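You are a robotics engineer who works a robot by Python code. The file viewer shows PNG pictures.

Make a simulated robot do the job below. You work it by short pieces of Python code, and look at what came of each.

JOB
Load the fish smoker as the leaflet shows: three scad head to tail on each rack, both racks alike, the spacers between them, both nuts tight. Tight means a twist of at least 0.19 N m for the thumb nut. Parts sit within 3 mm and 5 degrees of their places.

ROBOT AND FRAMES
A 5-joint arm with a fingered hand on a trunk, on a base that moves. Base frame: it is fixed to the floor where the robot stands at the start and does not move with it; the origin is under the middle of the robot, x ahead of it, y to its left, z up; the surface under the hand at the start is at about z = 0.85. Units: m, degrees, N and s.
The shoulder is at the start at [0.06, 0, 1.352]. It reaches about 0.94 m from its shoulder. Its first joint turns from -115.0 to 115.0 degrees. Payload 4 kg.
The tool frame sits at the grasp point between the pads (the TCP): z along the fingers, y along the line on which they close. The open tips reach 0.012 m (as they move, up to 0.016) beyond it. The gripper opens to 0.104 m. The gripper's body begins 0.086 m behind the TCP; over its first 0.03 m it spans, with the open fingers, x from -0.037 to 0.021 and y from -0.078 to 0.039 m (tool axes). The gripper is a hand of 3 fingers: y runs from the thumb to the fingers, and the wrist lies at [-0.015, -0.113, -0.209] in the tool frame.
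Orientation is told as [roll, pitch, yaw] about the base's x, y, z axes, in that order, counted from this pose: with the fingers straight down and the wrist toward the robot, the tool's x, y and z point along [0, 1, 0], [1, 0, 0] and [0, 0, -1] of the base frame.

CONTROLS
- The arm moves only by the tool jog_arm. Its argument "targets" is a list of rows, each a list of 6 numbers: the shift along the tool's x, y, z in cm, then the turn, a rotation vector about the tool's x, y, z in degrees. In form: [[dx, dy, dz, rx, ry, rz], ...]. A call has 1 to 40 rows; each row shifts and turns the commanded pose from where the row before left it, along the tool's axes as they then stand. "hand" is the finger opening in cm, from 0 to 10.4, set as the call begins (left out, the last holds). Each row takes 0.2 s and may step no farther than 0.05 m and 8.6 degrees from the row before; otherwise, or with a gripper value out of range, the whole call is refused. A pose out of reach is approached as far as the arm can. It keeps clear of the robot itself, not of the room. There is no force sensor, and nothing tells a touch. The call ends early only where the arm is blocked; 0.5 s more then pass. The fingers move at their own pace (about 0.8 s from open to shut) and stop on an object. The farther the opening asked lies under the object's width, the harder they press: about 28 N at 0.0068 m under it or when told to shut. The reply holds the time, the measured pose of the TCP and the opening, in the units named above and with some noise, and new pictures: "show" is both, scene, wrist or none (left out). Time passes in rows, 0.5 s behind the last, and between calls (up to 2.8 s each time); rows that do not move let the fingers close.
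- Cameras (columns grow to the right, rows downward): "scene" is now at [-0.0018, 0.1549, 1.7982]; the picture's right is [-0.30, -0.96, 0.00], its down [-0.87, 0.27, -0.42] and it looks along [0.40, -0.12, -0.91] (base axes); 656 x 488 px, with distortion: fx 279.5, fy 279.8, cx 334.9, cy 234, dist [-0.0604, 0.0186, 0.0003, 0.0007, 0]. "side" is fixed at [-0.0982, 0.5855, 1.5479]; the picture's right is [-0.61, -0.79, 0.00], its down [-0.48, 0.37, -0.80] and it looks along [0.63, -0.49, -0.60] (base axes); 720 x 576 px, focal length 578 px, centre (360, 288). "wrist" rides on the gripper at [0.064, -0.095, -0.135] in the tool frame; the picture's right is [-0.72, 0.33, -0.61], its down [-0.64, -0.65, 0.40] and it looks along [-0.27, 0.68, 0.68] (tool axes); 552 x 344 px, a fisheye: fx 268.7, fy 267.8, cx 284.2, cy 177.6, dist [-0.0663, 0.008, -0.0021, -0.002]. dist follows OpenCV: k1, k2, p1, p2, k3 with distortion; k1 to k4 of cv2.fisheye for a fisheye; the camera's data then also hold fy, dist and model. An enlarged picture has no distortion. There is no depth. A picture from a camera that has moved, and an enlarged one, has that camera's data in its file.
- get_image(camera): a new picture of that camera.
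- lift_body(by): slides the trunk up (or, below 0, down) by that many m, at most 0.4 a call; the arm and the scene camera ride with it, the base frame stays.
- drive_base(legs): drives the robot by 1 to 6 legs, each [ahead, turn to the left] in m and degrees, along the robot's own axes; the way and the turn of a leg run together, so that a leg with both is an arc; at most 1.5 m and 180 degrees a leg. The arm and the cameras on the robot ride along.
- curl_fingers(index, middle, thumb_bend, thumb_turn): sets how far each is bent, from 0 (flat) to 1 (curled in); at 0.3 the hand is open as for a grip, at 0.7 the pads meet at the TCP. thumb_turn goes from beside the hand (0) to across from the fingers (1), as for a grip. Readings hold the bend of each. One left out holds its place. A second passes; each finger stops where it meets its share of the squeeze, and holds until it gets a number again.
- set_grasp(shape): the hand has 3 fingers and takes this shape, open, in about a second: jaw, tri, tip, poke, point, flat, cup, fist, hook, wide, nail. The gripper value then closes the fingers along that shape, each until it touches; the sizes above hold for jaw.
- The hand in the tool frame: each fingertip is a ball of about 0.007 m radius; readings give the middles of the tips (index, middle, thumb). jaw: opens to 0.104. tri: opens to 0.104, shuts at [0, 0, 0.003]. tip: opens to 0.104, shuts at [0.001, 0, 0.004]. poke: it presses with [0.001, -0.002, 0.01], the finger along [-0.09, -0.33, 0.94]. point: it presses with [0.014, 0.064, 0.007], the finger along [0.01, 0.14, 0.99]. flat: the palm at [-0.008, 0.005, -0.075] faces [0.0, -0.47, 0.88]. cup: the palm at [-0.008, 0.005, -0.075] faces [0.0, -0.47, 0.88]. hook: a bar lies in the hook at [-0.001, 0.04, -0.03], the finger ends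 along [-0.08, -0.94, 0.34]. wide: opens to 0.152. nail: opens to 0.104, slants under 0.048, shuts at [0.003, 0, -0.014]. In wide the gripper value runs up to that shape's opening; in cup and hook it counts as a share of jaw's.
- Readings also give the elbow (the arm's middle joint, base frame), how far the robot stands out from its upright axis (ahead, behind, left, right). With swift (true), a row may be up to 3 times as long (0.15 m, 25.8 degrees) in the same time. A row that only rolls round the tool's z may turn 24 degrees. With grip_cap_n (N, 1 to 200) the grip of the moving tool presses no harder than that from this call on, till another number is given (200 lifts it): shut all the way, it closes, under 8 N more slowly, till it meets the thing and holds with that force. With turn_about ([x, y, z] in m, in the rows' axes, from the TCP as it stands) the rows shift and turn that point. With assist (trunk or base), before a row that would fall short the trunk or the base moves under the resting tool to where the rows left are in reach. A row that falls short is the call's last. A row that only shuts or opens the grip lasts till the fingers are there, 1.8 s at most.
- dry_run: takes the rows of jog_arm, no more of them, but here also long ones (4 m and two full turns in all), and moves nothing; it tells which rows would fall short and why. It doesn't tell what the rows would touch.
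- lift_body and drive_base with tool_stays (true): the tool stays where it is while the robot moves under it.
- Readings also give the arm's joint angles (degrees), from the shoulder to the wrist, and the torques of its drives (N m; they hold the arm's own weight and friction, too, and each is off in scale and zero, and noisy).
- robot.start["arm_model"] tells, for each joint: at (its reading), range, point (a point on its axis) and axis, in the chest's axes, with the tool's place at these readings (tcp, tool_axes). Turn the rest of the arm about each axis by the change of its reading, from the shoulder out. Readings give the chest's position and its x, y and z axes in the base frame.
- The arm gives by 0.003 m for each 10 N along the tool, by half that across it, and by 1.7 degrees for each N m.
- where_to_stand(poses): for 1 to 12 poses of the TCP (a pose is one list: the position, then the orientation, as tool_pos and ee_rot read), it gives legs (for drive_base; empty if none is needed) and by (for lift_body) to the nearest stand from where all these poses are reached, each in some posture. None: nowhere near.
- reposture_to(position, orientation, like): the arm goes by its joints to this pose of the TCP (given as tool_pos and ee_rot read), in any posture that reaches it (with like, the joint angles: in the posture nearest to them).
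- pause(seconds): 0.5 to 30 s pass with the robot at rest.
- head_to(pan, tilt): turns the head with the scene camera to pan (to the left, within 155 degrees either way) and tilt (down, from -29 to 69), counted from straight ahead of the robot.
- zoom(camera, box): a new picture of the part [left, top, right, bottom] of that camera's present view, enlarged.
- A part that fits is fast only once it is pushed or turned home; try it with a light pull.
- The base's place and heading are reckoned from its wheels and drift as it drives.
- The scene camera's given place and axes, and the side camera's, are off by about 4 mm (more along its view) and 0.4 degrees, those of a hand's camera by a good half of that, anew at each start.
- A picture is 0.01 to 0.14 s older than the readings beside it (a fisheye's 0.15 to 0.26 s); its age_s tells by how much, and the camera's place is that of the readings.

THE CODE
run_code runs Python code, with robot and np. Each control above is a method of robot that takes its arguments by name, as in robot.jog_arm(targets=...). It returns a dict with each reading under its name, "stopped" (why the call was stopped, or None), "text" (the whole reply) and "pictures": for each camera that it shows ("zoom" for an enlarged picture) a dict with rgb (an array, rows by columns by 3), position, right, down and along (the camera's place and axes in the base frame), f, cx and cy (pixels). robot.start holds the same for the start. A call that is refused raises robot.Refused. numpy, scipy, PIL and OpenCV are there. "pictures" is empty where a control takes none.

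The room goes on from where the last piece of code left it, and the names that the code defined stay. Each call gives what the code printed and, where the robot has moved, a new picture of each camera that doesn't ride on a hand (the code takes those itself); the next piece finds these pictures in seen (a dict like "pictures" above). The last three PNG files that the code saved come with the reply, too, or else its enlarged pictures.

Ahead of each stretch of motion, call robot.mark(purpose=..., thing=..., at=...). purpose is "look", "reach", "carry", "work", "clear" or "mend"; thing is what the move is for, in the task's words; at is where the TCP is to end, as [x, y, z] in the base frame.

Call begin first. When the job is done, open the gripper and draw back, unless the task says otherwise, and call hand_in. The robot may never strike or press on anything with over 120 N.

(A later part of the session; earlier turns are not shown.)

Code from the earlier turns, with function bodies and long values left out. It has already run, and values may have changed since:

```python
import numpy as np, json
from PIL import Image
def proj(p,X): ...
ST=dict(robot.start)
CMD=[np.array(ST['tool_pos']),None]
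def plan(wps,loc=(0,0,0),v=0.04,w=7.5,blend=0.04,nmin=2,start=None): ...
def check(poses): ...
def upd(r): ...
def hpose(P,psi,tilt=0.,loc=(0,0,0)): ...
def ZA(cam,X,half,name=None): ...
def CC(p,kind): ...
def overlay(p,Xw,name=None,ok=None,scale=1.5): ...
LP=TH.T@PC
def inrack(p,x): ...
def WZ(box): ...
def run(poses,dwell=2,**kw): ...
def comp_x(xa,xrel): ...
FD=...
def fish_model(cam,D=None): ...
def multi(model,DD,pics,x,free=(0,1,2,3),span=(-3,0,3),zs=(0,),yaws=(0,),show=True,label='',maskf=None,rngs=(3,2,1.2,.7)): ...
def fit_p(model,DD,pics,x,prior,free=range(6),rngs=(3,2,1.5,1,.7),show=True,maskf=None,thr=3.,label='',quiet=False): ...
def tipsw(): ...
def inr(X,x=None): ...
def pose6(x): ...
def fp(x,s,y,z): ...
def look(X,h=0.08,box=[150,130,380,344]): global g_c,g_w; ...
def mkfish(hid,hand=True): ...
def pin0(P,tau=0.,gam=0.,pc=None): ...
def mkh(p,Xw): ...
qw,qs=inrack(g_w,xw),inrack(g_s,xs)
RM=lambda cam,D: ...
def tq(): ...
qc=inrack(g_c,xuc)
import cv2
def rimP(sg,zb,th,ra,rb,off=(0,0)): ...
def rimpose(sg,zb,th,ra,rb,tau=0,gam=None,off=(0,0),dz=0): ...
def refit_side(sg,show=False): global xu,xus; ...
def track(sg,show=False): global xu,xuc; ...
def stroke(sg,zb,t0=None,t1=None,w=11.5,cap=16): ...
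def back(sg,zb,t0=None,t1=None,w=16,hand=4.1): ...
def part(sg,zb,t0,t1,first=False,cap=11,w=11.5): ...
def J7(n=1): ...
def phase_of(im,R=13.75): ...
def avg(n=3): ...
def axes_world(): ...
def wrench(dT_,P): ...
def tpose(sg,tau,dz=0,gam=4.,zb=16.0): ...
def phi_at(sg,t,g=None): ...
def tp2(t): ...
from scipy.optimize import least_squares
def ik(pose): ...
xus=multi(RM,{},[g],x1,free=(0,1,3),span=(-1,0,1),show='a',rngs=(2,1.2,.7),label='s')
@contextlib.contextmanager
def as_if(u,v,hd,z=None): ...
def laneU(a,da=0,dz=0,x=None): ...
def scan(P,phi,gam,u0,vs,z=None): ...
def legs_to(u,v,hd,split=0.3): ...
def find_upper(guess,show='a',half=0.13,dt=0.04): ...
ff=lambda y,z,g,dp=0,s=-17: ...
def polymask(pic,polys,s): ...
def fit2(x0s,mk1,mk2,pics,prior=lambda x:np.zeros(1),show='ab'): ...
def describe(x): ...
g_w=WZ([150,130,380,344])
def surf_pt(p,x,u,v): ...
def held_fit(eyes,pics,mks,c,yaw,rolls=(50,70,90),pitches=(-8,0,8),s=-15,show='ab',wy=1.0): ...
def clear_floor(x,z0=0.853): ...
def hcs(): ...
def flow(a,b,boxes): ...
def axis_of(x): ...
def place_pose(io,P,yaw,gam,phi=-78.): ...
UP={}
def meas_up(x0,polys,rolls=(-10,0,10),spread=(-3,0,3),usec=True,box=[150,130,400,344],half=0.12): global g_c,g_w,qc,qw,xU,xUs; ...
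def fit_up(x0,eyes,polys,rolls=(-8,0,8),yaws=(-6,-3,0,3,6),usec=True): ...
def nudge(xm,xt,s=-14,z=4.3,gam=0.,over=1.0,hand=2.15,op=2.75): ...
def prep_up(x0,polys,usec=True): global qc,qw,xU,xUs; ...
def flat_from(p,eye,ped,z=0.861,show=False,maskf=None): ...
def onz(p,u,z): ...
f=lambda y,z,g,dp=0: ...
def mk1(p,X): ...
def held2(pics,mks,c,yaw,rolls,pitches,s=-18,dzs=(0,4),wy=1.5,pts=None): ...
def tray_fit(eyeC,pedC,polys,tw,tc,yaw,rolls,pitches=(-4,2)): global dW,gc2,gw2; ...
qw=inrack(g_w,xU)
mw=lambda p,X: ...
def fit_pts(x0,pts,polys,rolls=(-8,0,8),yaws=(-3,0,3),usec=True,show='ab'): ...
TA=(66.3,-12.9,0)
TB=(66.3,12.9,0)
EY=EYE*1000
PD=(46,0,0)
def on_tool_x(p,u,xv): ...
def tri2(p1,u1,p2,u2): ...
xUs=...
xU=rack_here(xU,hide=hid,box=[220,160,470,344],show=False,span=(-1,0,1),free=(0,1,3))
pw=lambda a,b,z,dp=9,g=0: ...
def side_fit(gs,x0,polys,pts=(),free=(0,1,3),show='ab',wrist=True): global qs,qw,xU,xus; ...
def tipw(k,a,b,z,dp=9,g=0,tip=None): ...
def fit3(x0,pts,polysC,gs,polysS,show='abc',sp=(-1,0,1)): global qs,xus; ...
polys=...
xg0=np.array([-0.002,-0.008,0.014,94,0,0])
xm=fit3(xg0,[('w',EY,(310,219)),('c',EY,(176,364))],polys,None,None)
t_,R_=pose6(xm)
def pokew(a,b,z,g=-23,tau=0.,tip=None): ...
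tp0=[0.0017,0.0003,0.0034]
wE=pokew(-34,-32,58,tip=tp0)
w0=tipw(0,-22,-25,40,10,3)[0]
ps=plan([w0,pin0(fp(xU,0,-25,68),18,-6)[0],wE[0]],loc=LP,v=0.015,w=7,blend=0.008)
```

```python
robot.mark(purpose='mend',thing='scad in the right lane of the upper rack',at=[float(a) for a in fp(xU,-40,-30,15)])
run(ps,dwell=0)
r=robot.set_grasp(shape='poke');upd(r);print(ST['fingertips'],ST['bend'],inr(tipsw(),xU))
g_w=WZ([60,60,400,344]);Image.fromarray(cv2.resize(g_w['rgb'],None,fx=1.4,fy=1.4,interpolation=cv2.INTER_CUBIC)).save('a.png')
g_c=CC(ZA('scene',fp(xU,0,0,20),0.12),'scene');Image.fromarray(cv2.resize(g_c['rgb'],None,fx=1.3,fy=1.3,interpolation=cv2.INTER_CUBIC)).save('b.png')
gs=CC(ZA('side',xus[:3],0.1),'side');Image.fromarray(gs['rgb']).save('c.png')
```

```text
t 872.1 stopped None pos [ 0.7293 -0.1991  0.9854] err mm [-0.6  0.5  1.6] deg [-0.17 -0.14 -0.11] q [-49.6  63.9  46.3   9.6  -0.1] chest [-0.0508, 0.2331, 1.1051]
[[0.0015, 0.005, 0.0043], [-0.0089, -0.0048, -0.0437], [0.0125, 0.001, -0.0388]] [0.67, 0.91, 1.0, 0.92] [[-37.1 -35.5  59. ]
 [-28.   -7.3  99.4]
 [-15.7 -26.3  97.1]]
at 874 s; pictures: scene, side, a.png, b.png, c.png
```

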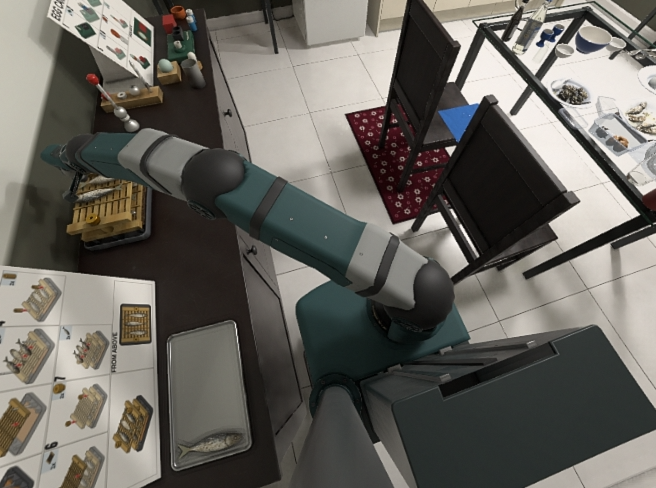

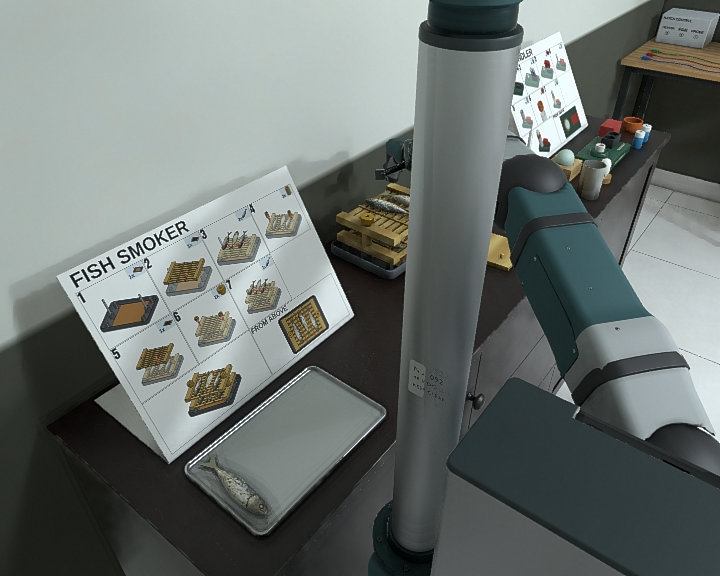

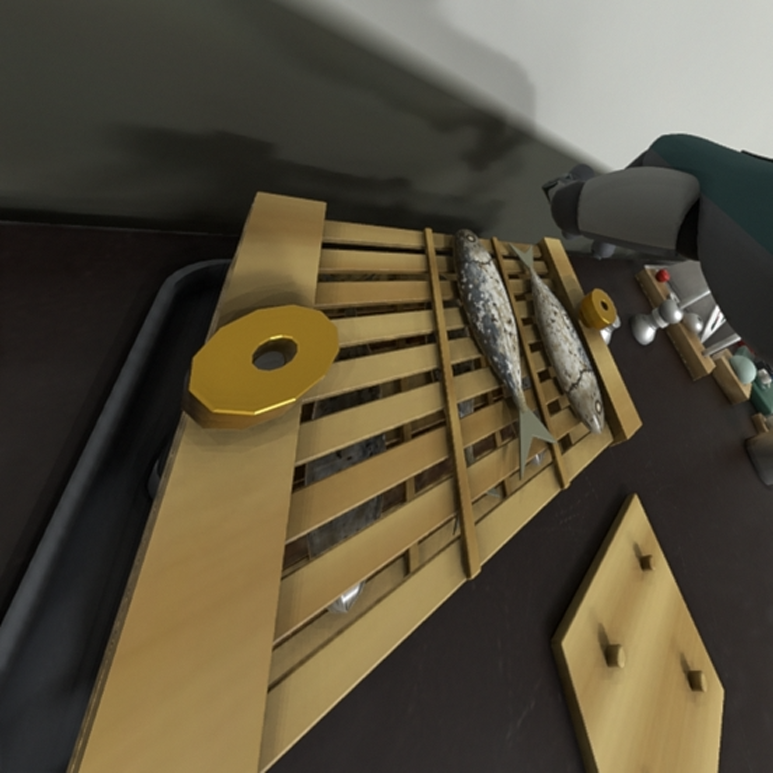

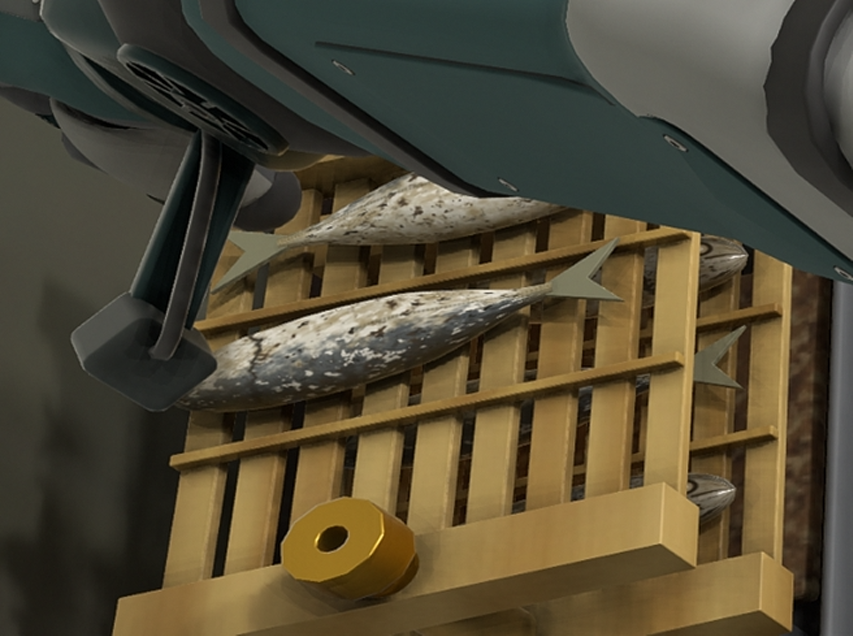

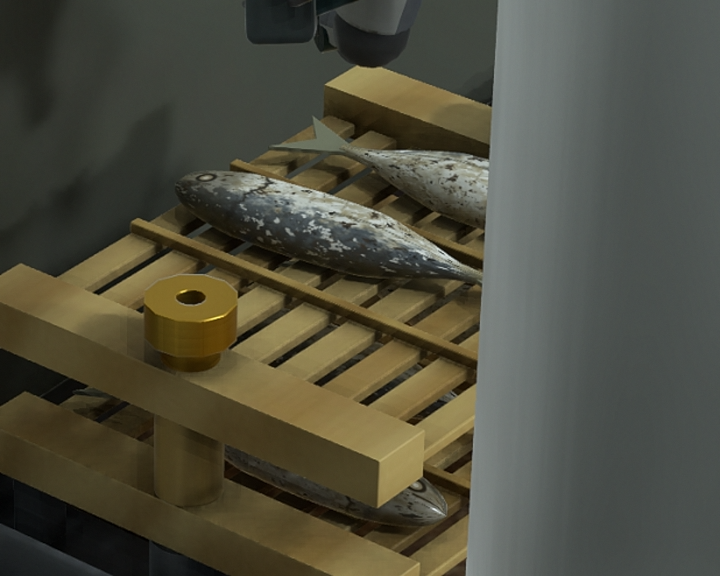

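```python
def hull_mask(p,x,mg=4):
    t,R=pose6(x);P=fish_model(R.T@(p['position']-t))[0];P=P[np.abs(P[:,2])<1];return cv2.convexHull(proj(p,P@R.T+t).astype(np.float32))
def all_fit(views,UPg,show='abc',flat=False):
    """views: list of (picture, rack pose guess, polygons, scale, free)"""
    Q=[];MK=[];XR=[]
    for p,xg_,pol,sc,free in views:
        m1=polymask(p,pol,sc);m2=mkfish([comp_x(xg_,h) for h in UPg.values()],hand=False)
        xr_=multi(RM,{},[p],xg_,free=free,span=(-1.5,0,1.5),maskf=lambda p,X:m1(p,X)&m2(p,X),show=False,rngs=(2,1.2,.7),label='rack');XR.append(xr_);q=inrack(p,xr_);Q.append(q);MK.append(polymask(q,pol,sc))
    out={}
    for k,x0_ in UPg.items():
        def mf(p,X):
            i=[i for i,q in enumerate(Q) if q is p][0];m=MK[i](p,X)
            for k2,h in UPg.items():
                if k2!=k and np.linalg.norm(h[:3]-p['position'])<np.linalg.norm(x0_[:3]-p['position']): m&=mkfish([h],hand=False)(p,X)
            return m
        prior=lambda x:np.r_[(x[2]*1000-14)/1.0,x[5]/3,x[4]/10];res=[]
        for dy in(-2,0,2):
            for da,db in((0,0),(1.5,0),(-1.5,0),(0,1.5),(0,-1.5)):
                try: res.append(fit_p(fish_model,FD,Q,np.r_[x0_[:2],0.014,x0_[3],0,0]+np.r_[da/1e3,db/1e3,0,dy,0,0],prior,maskf=mf,show=False,quiet=True,rngs=(2,1.2,.7)))
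                except Exception as e: pass
        res.sort(key=lambda a:-a[1]);out[k]=res[0][0]
        for x,s_ in res[:3]: print(k,round(s_),np.round(x[:3]*1000,1),np.round(x[3:],1))
    for q,nm in zip(Q,show):
        P=[]
        for x in out.values():
            t,R=pose6(x);pp=fish_model(R.T@(q['position']-t))[0];P.append(pp[np.abs(pp[:,2])<1]@R.T+t)
        overlay(q,np.vstack(P),nm+'.png')
    return out,XR
g_w=WZ([130,105,400,300]);print(np.round(proj(g_w,tipsw())),g_w['rgb'].shape)
def wpoly(p): # hand in the one-finger shape, in normalised picture coordinates
    return [(HP*p['f']+[p['cx'],p['cy']]).tolist()]
gtmp=WZ([60,60,400,344]);HP=(np.array([[535,160],[545,235],[590,265],[700,262],[773,345],[2000,1200],[2000,0],[640,120],[620,160]])/1.4-[gtmp['cx'],gtmp['cy']])/gtmp['f']
polC=[[[0,0],[0,100],[150,210],[125,295],[68,330],[80,375],[160,415],[220,370],[200,330],[230,232],[300,228],[305,170],[370,160],[470,198],[600,212],[700,235],[853,285],[853,0]]]
polS=[[[235,0],[245,50],[340,68],[405,68],[425,0],[720,0],[720,576],[462,576],[495,0]]]
out,XR=all_fit([(g_w,xU,wpoly(g_w),1.,(0,1,2,3)),(g_c,xUs,polC,1.3,(0,1,3)),(gs,xus,polS,1.,(0,1,3))],UP);print(inr(tipsw(),XR[0])[0])
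```

```text
[[309. 294.]
 [407. 294.]
 [356. 246.]] (552, 552, 3)
rack 939 [   0.6947   -0.1723    0.9234 -258.5062    0.       -0.    ] n [90] med 0.07 score 75 {}
rack 1203 [   0.6965   -0.171     0.9253 -258.826     0.       -0.    ] n [147] med 0.17 score 89 {}
rack 949 [  0.7209  -0.1317   0.9265 103.1696  -0.       0.    ] n [128] med 0.16 score 80 {}
-50 135 [-50.5  -1.8  13.7] [-87.4  -0.3   0.5]
-50 134 [-50.5  -1.7  13.8] [-87.3  -0.8   0.5]
-50 133 [-50.5  -1.8  13.8] [-87.3  -0.8   0.5]
0 175 [-2.7 -7.9 13.8] [96.3 10.4 -0. ]
0 174 [-2.8 -7.9 13.7] [96.2 10.4 -0.1]
0 173 [-2.7 -7.9 13.8] [96.3 10.4 -0. ]
[-36.5 -35.   58.4]
at 874 s; pictures: a.png, b.png, c.png
```

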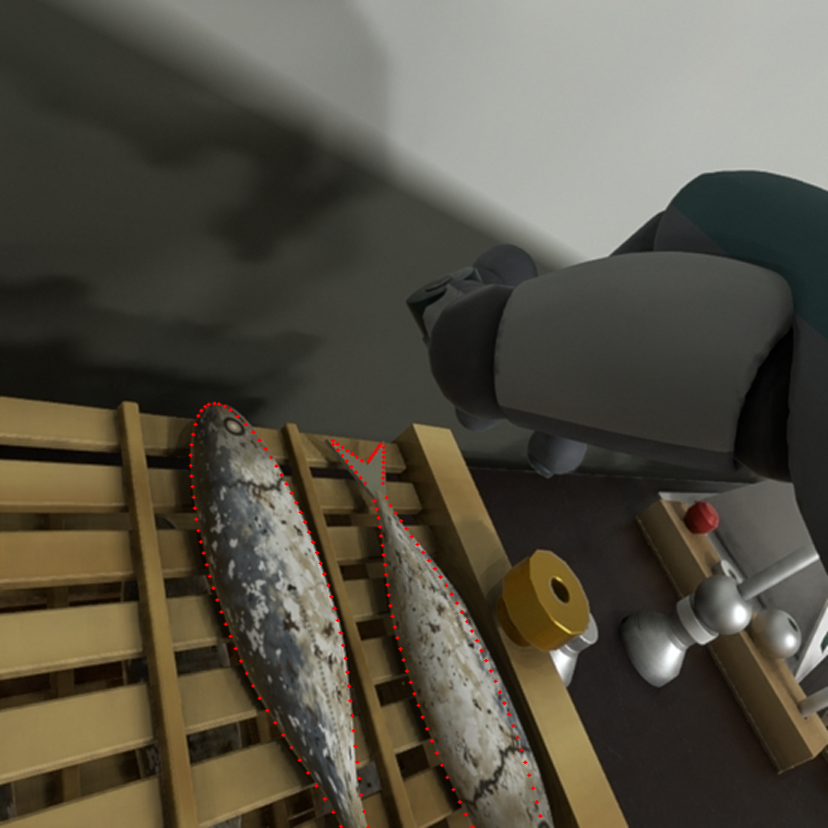

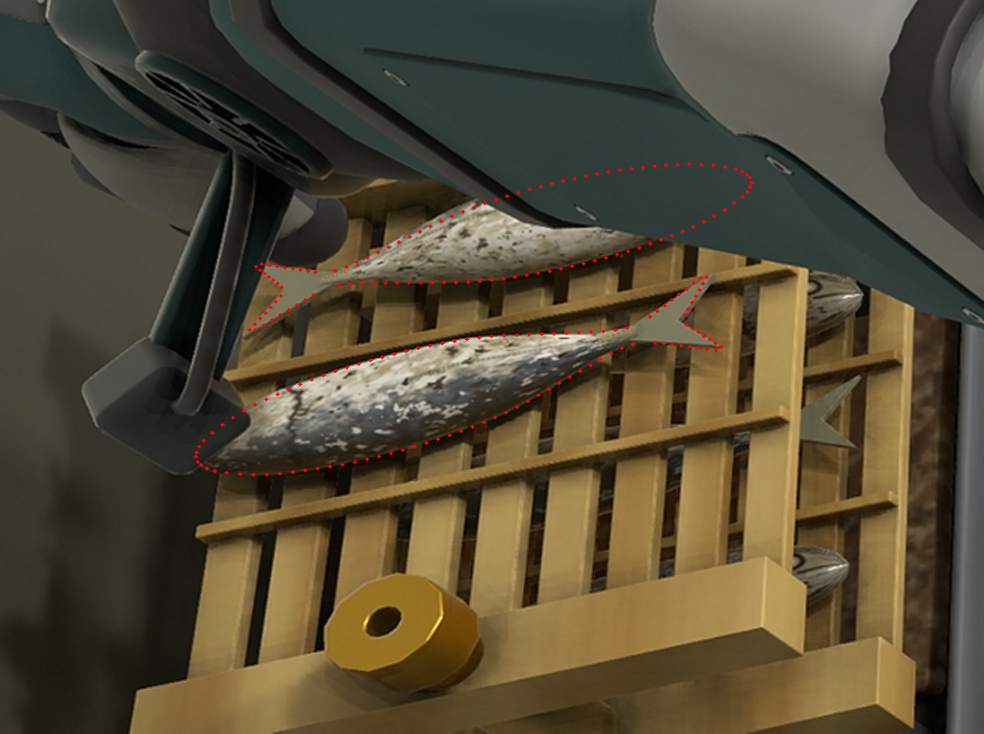

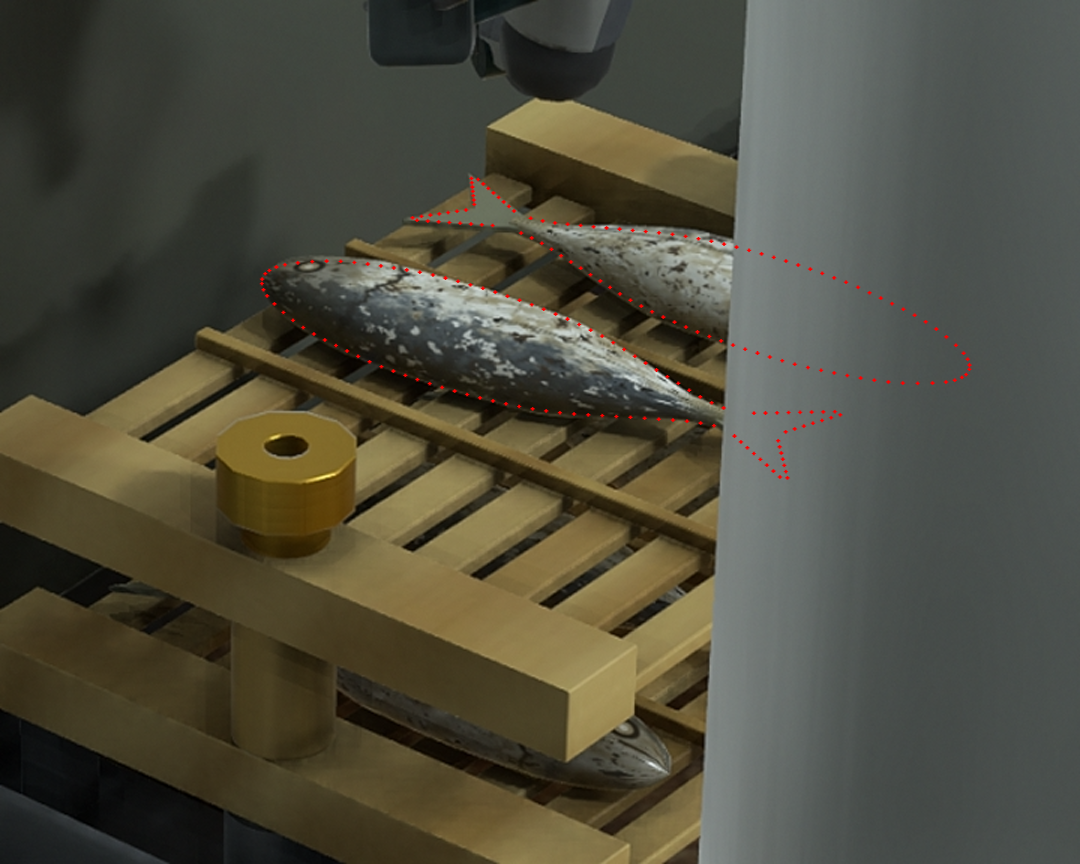

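```python
UP.update(out);xU,xUs,xus=XR
qw=inrack(g_w,xU);qs=inrack(gs,xus);qc=inrack(g_c,xUs)
Xb,e=tri2(qw,np.array([488,348])/1.5,qs,np.array([558,50])/1.5);print(Xb,e,inr(tipsw(),xU)[0])
Xb2,e=tri2(qw,np.array([488,348])/1.5,qc,np.array([305,225])/1.5);print(Xb2,e)
print(np.linalg.norm(Xb/1e3-qs['position'])*50/1.5/qs['f'])
KN=CMD[1].T@(fp(xU,*Xb)-CMD[0]);print(KN)
```

```text
[ 22.   -0.3 103.1] 13.01 [-36.5 -35.   58.4]
[ 18.    2.8 101. ] 17.78
0.009830265980057457
[ 0.0257 -0.036  -0.0617]
at 874 s; pictures: none, as the robot has not moved
```

```python
robot.mark(purpose='mend',thing='scad in the middle lane of the upper rack',at=[float(a) for a in fp(xU,-17.6,-19.5,20)])
ps=plan([pokew(-25,-21,32)[0],pokew(-24.5,-20,20.3)[0]],loc=LP,v=0.01,blend=0.004);ps+=plan([pokew(-17.6,-19.6,20.3)[0]],loc=LP,v=0.0012,start=ps[-1]);check(ps);run(ps,dwell=1)
gA=WZ([130,105,400,300]);print(inr(tipsw(),xU)[0])
ps=plan([pokew(-21,-21,25)[0],pokew(-20,-30,36)[0],pokew(0,-86,36)[0],pokew(0.5,-86,27)[0]],loc=LP,v=0.012,blend=0.005);check(ps);run(ps,dwell=2)
def look3(box=[130,105,400,344]):
    global g_w,g_c,gs
    g_w=WZ(box);Image.fromarray(cv2.resize(g_w['rgb'],None,fx=1.4,fy=1.4,interpolation=cv2.INTER_CUBIC)).save('a.png')
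    g_c=CC(ZA('scene',fp(xU,0,0,20),0.12),'scene');Image.fromarray(cv2.resize(g_c['rgb'],None,fx=1.3,fy=1.3,interpolation=cv2.INTER_CUBIC)).save('b.png')
    gs=CC(ZA('side',xus[:3],0.1),'side');Image.fromarray(gs['rgb']).save('c.png')
look3([150,130,480,344])
```

```text
n 15 reach 0.644..0.666 roll [0. 0.] az [-27. -27.]
t 877.1 stopped None pos [ 0.7109 -0.1836  0.9475] err mm [-0.2  0.6  1.8] deg [ 0.16 -0.3  -0.21] q [-50.   61.2  58.    0.6   0.2] chest [-0.0509, 0.2331, 1.1051]
[-14.8 -16.5  20.7]
n 10 reach 0.647..0.692 roll [0. 0.] az [-27. -23.]
t 879.6 stopped None pos [ 0.7767 -0.1539  0.954 ] err mm [0.5 1.6 2. ] deg [ 0.09 -0.26 -0.14] q [-53.6  76.2  27.7  16.    0.2] chest [-0.0508, 0.2331, 1.1051]
at 880 s; pictures: scene, side, a.png, b.png, c.png
```

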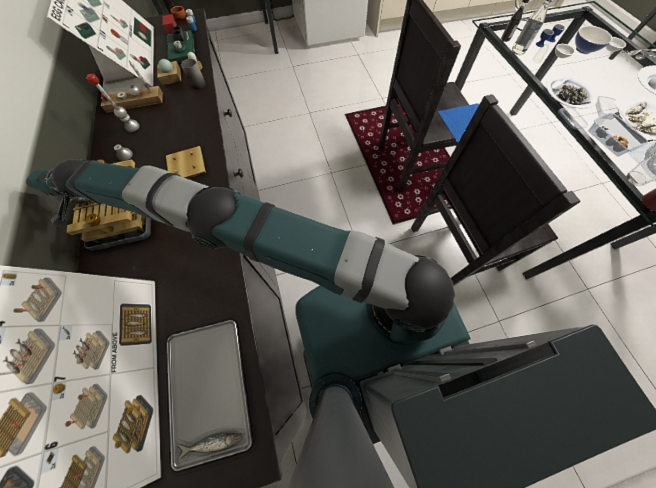

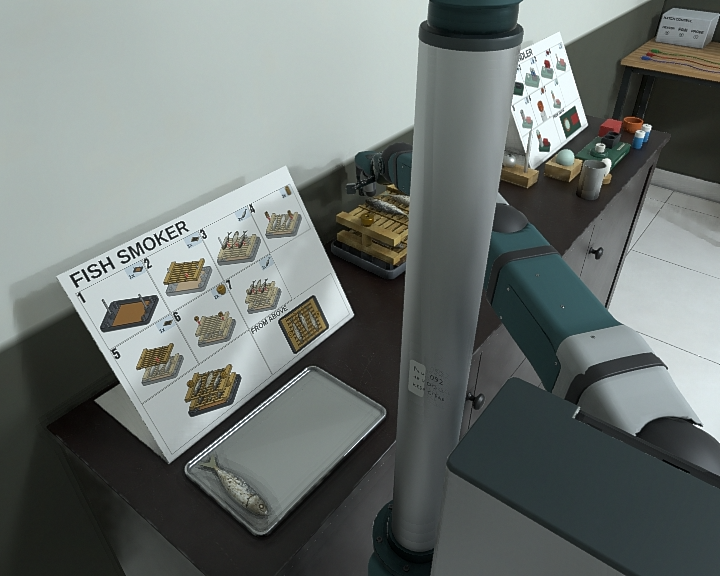

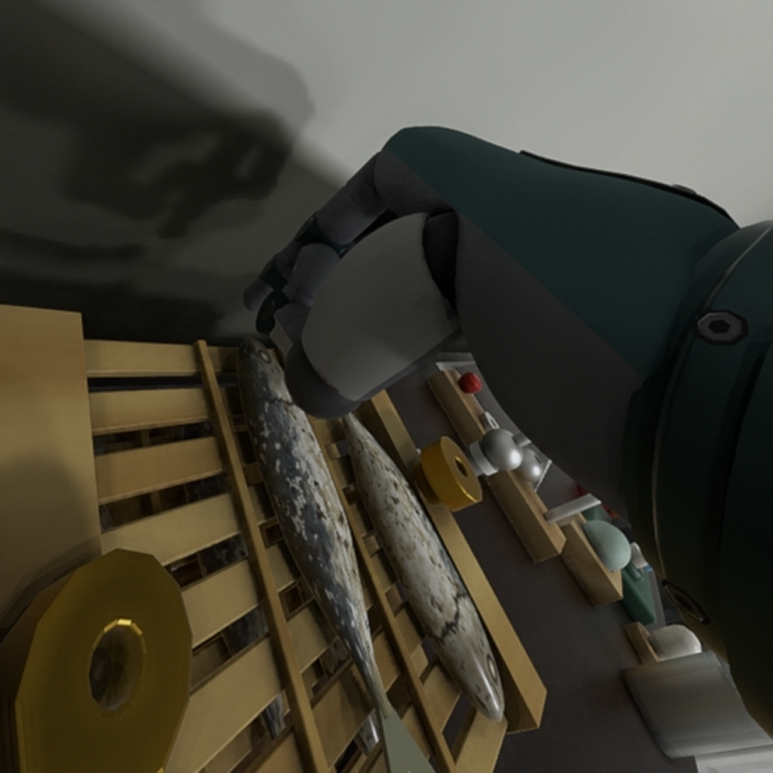

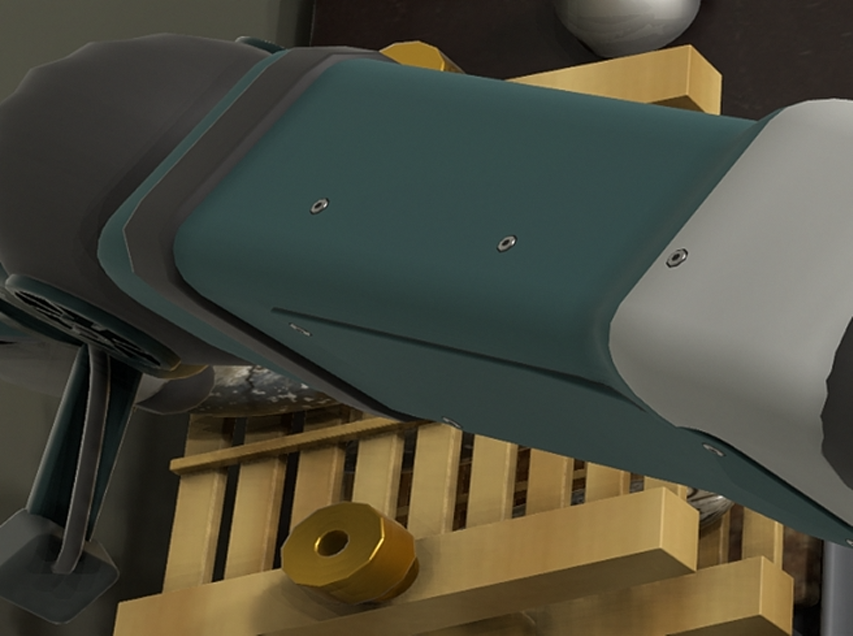

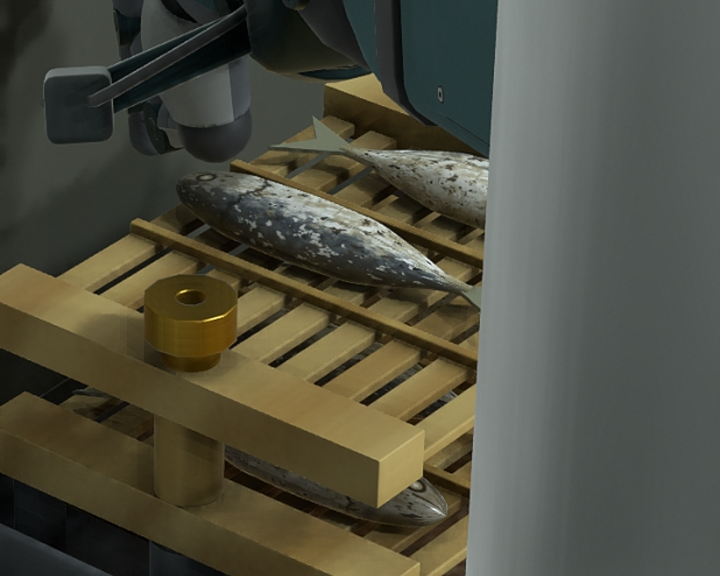

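```python
print(ST['fingertips'],inr(g_w['position'],xU),inr(tipsw(),xU))
polW=[[[240,290],[255,335],[283,345],[285,390],[320,422],[360,405],[460,345],[540,430],[630,490],[660,600],[773,773],[773,200],[400,120],[330,190]]]
polS=[[[40,0],[40,145],[115,145],[140,160],[215,165],[255,150],[255,75],[370,80],[490,160],[462,576],[720,576],[720,0]]]
g0=dict(UP);g0[0]=np.array([0.003,-0.007,0.014,90,0,0])
out,XR=all_fit([(g_w,xU,polW,1.4,(0,1,2,3)),(gs,xus,polS,1.,(0,1,3))],g0,show='ab');print(inr(tipsw(),XR[0])[0])
```

```text
[[0.0018, 0.0013, 0.0023], [-0.0085, -0.0045, -0.0471], [0.0065, -0.0031, -0.0413]] [132.3  -5.1 115.6] [[  0.5 -86.   27. ]
 [  6.  -59.9  70.2]
 [ 16.3 -71.3  65.4]]
rack 1084 [   0.6936   -0.1734    0.9242 -258.3058    0.       -0.    ] n [119] med 0.13 score 83 {}
rack 949 [  0.7209  -0.1317   0.9265 103.2025  -0.       0.    ] n [122] med 0.15 score 81 {}
-50 80 [-50.   -3.5  13.5] [-89.   -2.2   1.3]
-50 79 [-49.1  -2.5  14.1] [-89.   -2.2   1.3]
-50 78 [-50.   -3.6  13.5] [-89.1  -2.4   1.3]
0 101 [ 3.7 -8.2 13.8] [88.9  1.9 -1.5]
0 100 [ 2.6 -7.1 14.1] [91.1 11.2 -0.1]
0 100 [ 2.6 -6.8 14.1] [89.3 11.1 -1.2]
[  1.  -87.3  26.2]
at 880 s; pictures: a.png, b.png
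```

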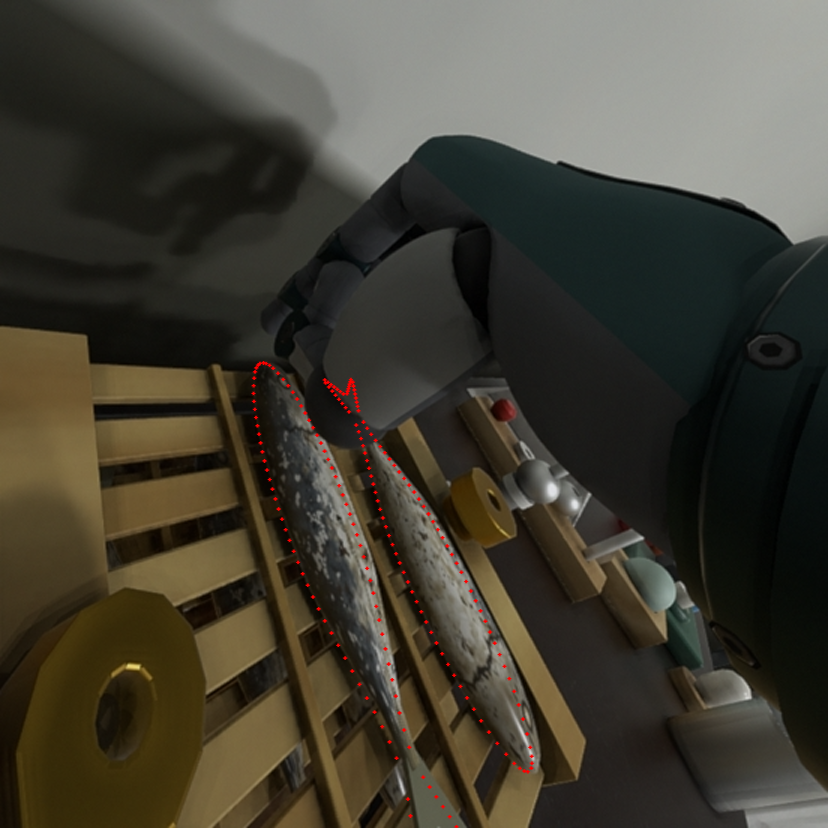

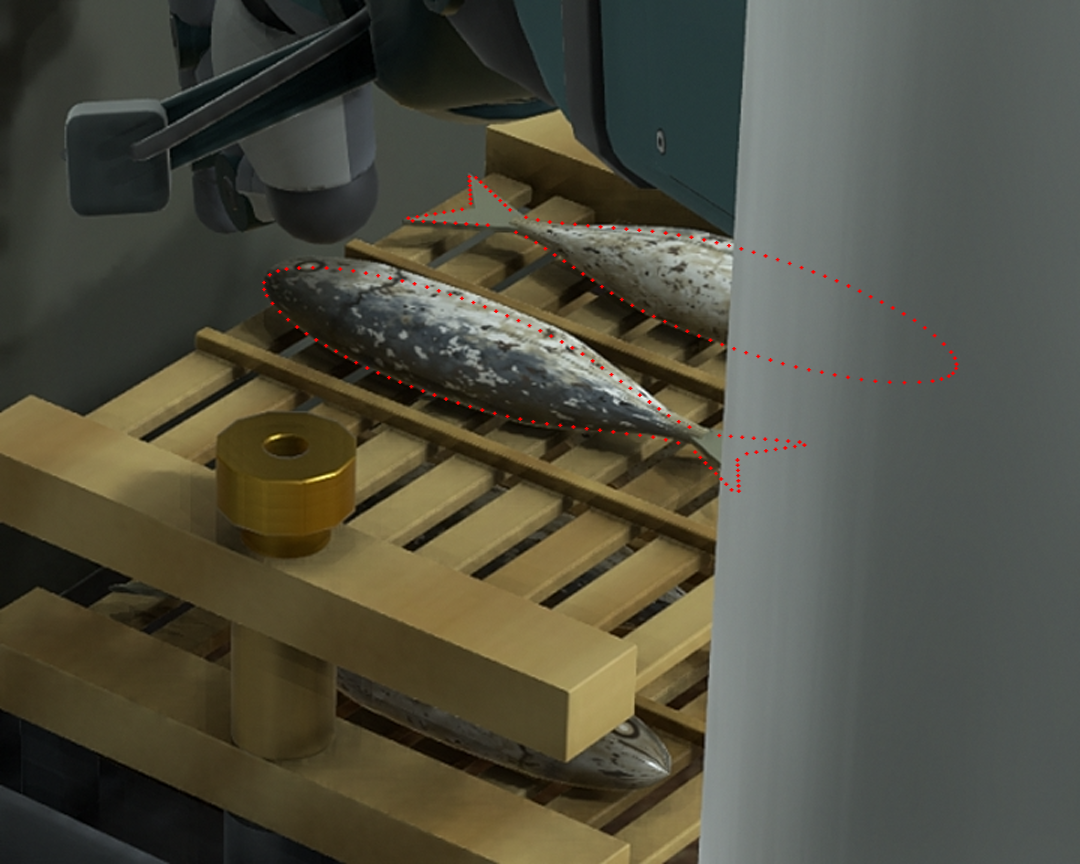

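```python
xU=XR[0].copy();xU[2]=0.9238;UP[0]=np.array([0.0026,-0.0071,0.014,90.5,11,0])
robot.mark(purpose='mend',thing='scad in the middle lane of the upper rack',at=[float(a) for a in fp(xU,2,-73,14.5)])
ps=plan([pokew(3.2,-85,14.5)[0]],loc=LP,v=0.004);ps+=plan([pokew(3,-80,14.5)[0],pokew(2.3,-73.5,14.5)[0]],loc=LP,v=0.0012,start=ps[-1],blend=0.002);check(ps);run(ps,dwell=2);print(inr(tipsw(),xU)[0],ST['fingertips'][0])
look3([150,130,480,344])
```

```text
n 17 reach 0.680..0.691 roll [0. 0.] az [-23. -24.]
t 883.5 stopped None pos [ 0.7633 -0.1569  0.9416] err mm [0.9 0.1 1.7] deg [-0.16 -0.15 -0.1 ] q [-53.2  71.4  39.    9.5  -0.1] chest [-0.0508, 0.2331, 1.1051]
[  2.3 -73.5  14.5] [0.0018, 0.0013, 0.0023]
at 884 s; pictures: scene, side, a.png, b.png, c.png
```

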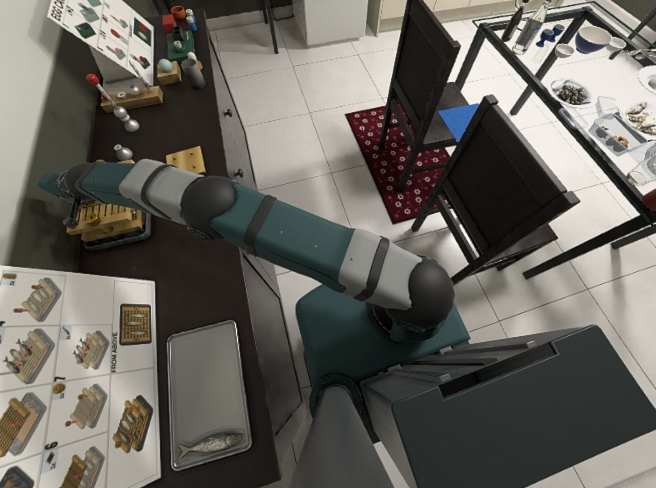

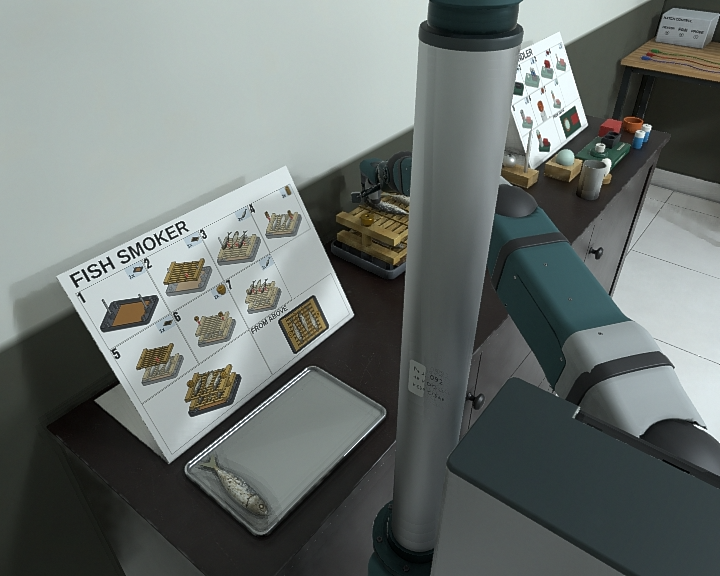

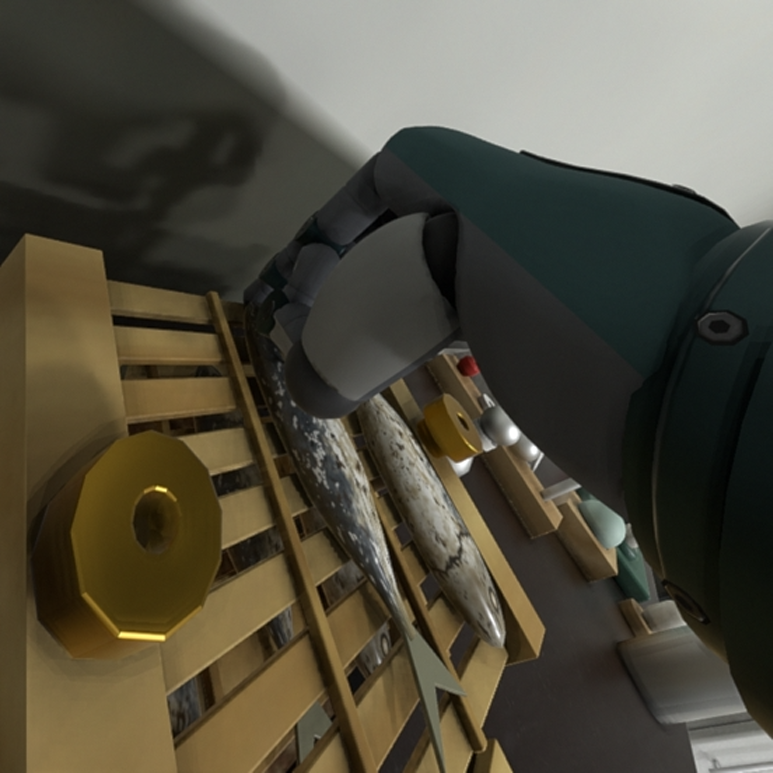

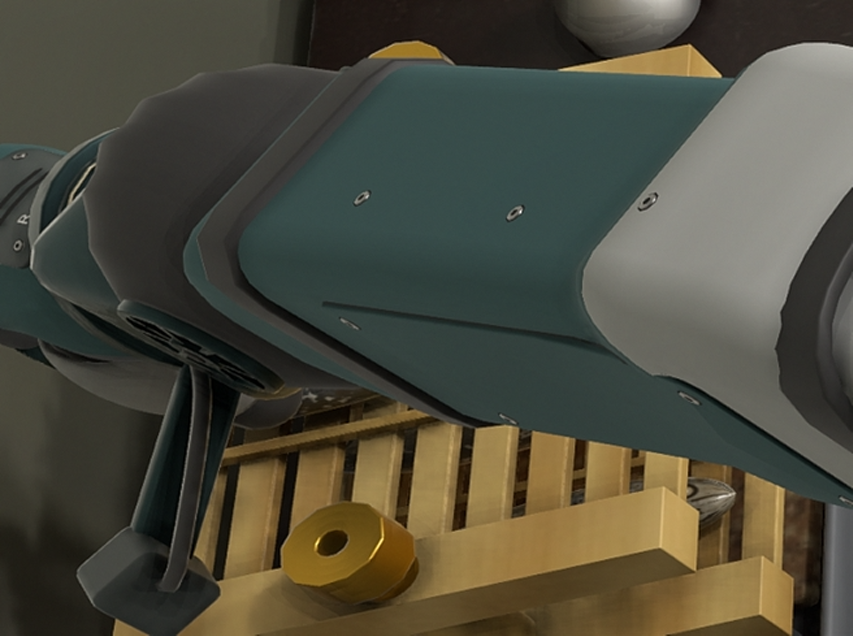

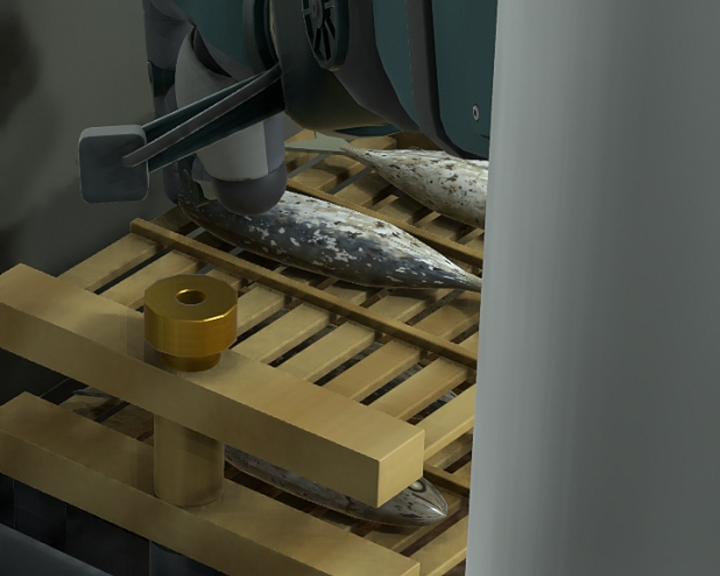

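```python
def one_fit(views,x0,pts,rolls=(0,10),show='ab',others=()):
    Q=[];MK=[];XR=[]
    for p,xg_,pol,sc,free in views:
        m1=polymask(p,pol,sc);m2=mkfish([comp_x(xg_,h) for h in [x0]+list(others)],hand=False)
        xr_=multi(RM,{},[p],xg_,free=free,span=(-1.5,0,1.5),maskf=lambda p,X:m1(p,X)&m2(p,X),show=False,rngs=(2,1.2,.7),label='rack');XR.append(xr_);q=inrack(p,xr_);Q.append(q);MK.append(polymask(q,pol,sc))
    mf=lambda p,X:MK[[i for i,q in enumerate(Q) if q is p][0]](p,X)
    def prior(x):
        tt,RR=pose6(x);e=[]
        for k,Xm,u in pts:
            p=Q[k];e+=list((proj(p,(tt+RR@np.array(Xm)/1e3)[None])[0]-np.array(u)/views[k][3])*np.linalg.norm(tt-p['position'])*1000/p['f']/0.8)
        return np.r_[e,(x[2]*1000-14)/1.0,x[5]/3,x[4]/20]
    res=[]
    for ro in rolls:
        x=np.array(x0,float);x[4]=ro
        xa=least_squares(lambda y:np.r_[prior(y),(y[:2]-x[:2])*200,(y[3:5]-x[3:5])/5],x,x_scale=[1e-3]*3+[1]*3).x
        for dy in(-1.5,0,1.5):
            for da in(-1,0,1):
                try: res.append(fit_p(fish_model,FD,Q,xa+np.r_[da/1e3,0,0,dy,0,0],prior,maskf=mf,show=False,quiet=True,rngs=(2,1.2,.7)))
                except Exception as e: pass
    res.sort(key=lambda a:-a[1])
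    for x,s_ in res[:5]: print(round(s_),np.round(x[:3]*1000,1),np.round(x[3:],1))
    x=fit_p(fish_model,FD,Q,res[0][0],prior,maskf=mf,rngs=(.7,),show=show,label='fish')[0]
    return x,XR
polS=[[[75,120],[75,205],[175,205],[215,212],[250,218],[288,195],[288,120],[490,160],[462,576],[720,576],[720,0],[140,0]]]
xm,XR=one_fit([(g_w,xU,polW,1.4,(0,1,2,3)),(gs,xus,polS,1.,(0,1,3))],np.array([0.002,-0.001,0.014,92,0,0]),[(0,TB,(466,695)),(0,TA,(445,776)),(0,PD,(412,636))],others=[UP[-50]]);print(inr(tipsw(),XR[0])[0])
```

```text
rack 1127 [   0.6949   -0.1733    0.9238 -258.6428    0.       -0.    ] n [137] med 0.13 score 90 {}
rack 856 [  0.7209  -0.1318   0.9265 103.0203  -0.       0.    ] n [109] med 0.14 score 76 {}
69 [-1.9 -1.9 13.6] [96.8  0.3  0.9]
68 [-1.9 -1.9 13.6] [96.8  0.3  0.9]
67 [-1.8 -2.  13.7] [96.8  0.3  0.9]
66 [-1.9 -2.  13.8] [96.8  0.1  0.9]
65 [-1.9 -1.9 13.5] [96.8  0.2  0.8]
fish [-0.0019 -0.0019  0.0136 96.823   0.2698  0.8876] n [79, 47] med 0.22 score 67
[  2.9 -72.1  14.5]
at 884 s; pictures: a.png, b.png
```

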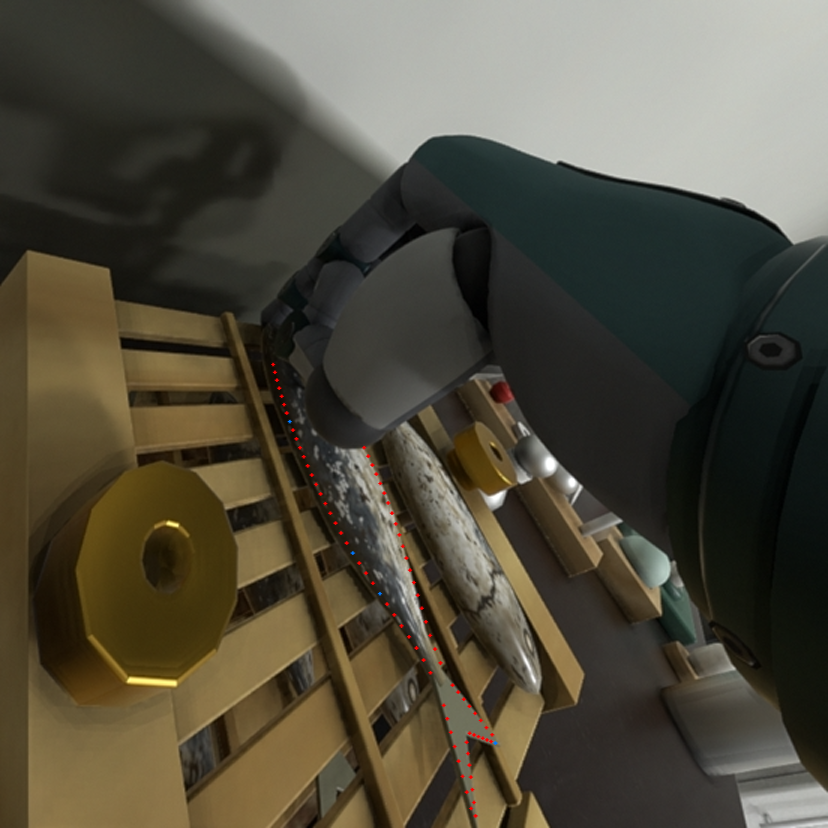

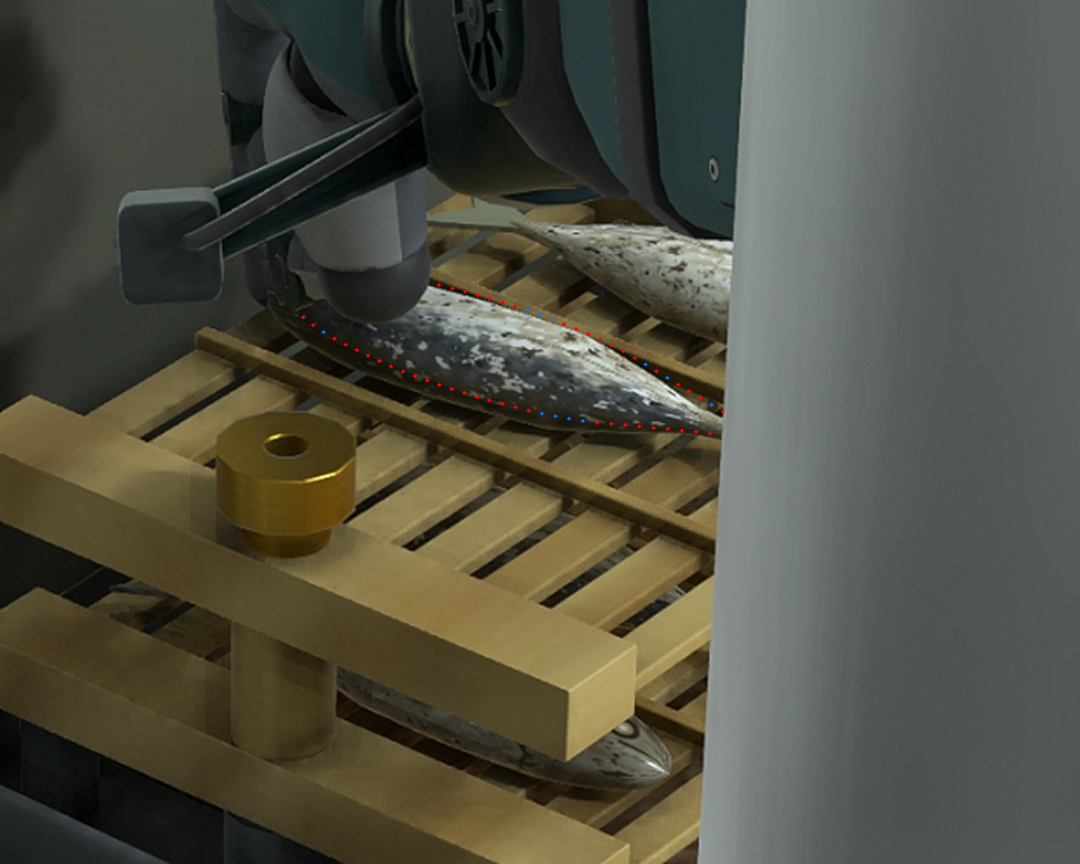

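```python
xU=(xU+XR[0])/2
ps=plan([pokew(1.5,-78,17)[0],pokew(2,-77,40)[0],pokew(22,-42,48)[0]],loc=LP,v=0.012,blend=0.005);check(ps);run(ps,dwell=2)
look3([130,130,440,344])
```

```text
n 8 reach 0.643..0.684 roll [0. 0.] az [-23. -24.]
t 885.7 stopped None pos [ 0.729  -0.144   0.9751] err mm [0.6 0.2 1.7] deg [-0.21 -0.02 -0.01] q [-53.   58.7  58.2   3.   -0.2] chest [-0.0509, 0.2331, 1.1051]
at 886 s; pictures: scene, side, a.png, b.png, c.png
```

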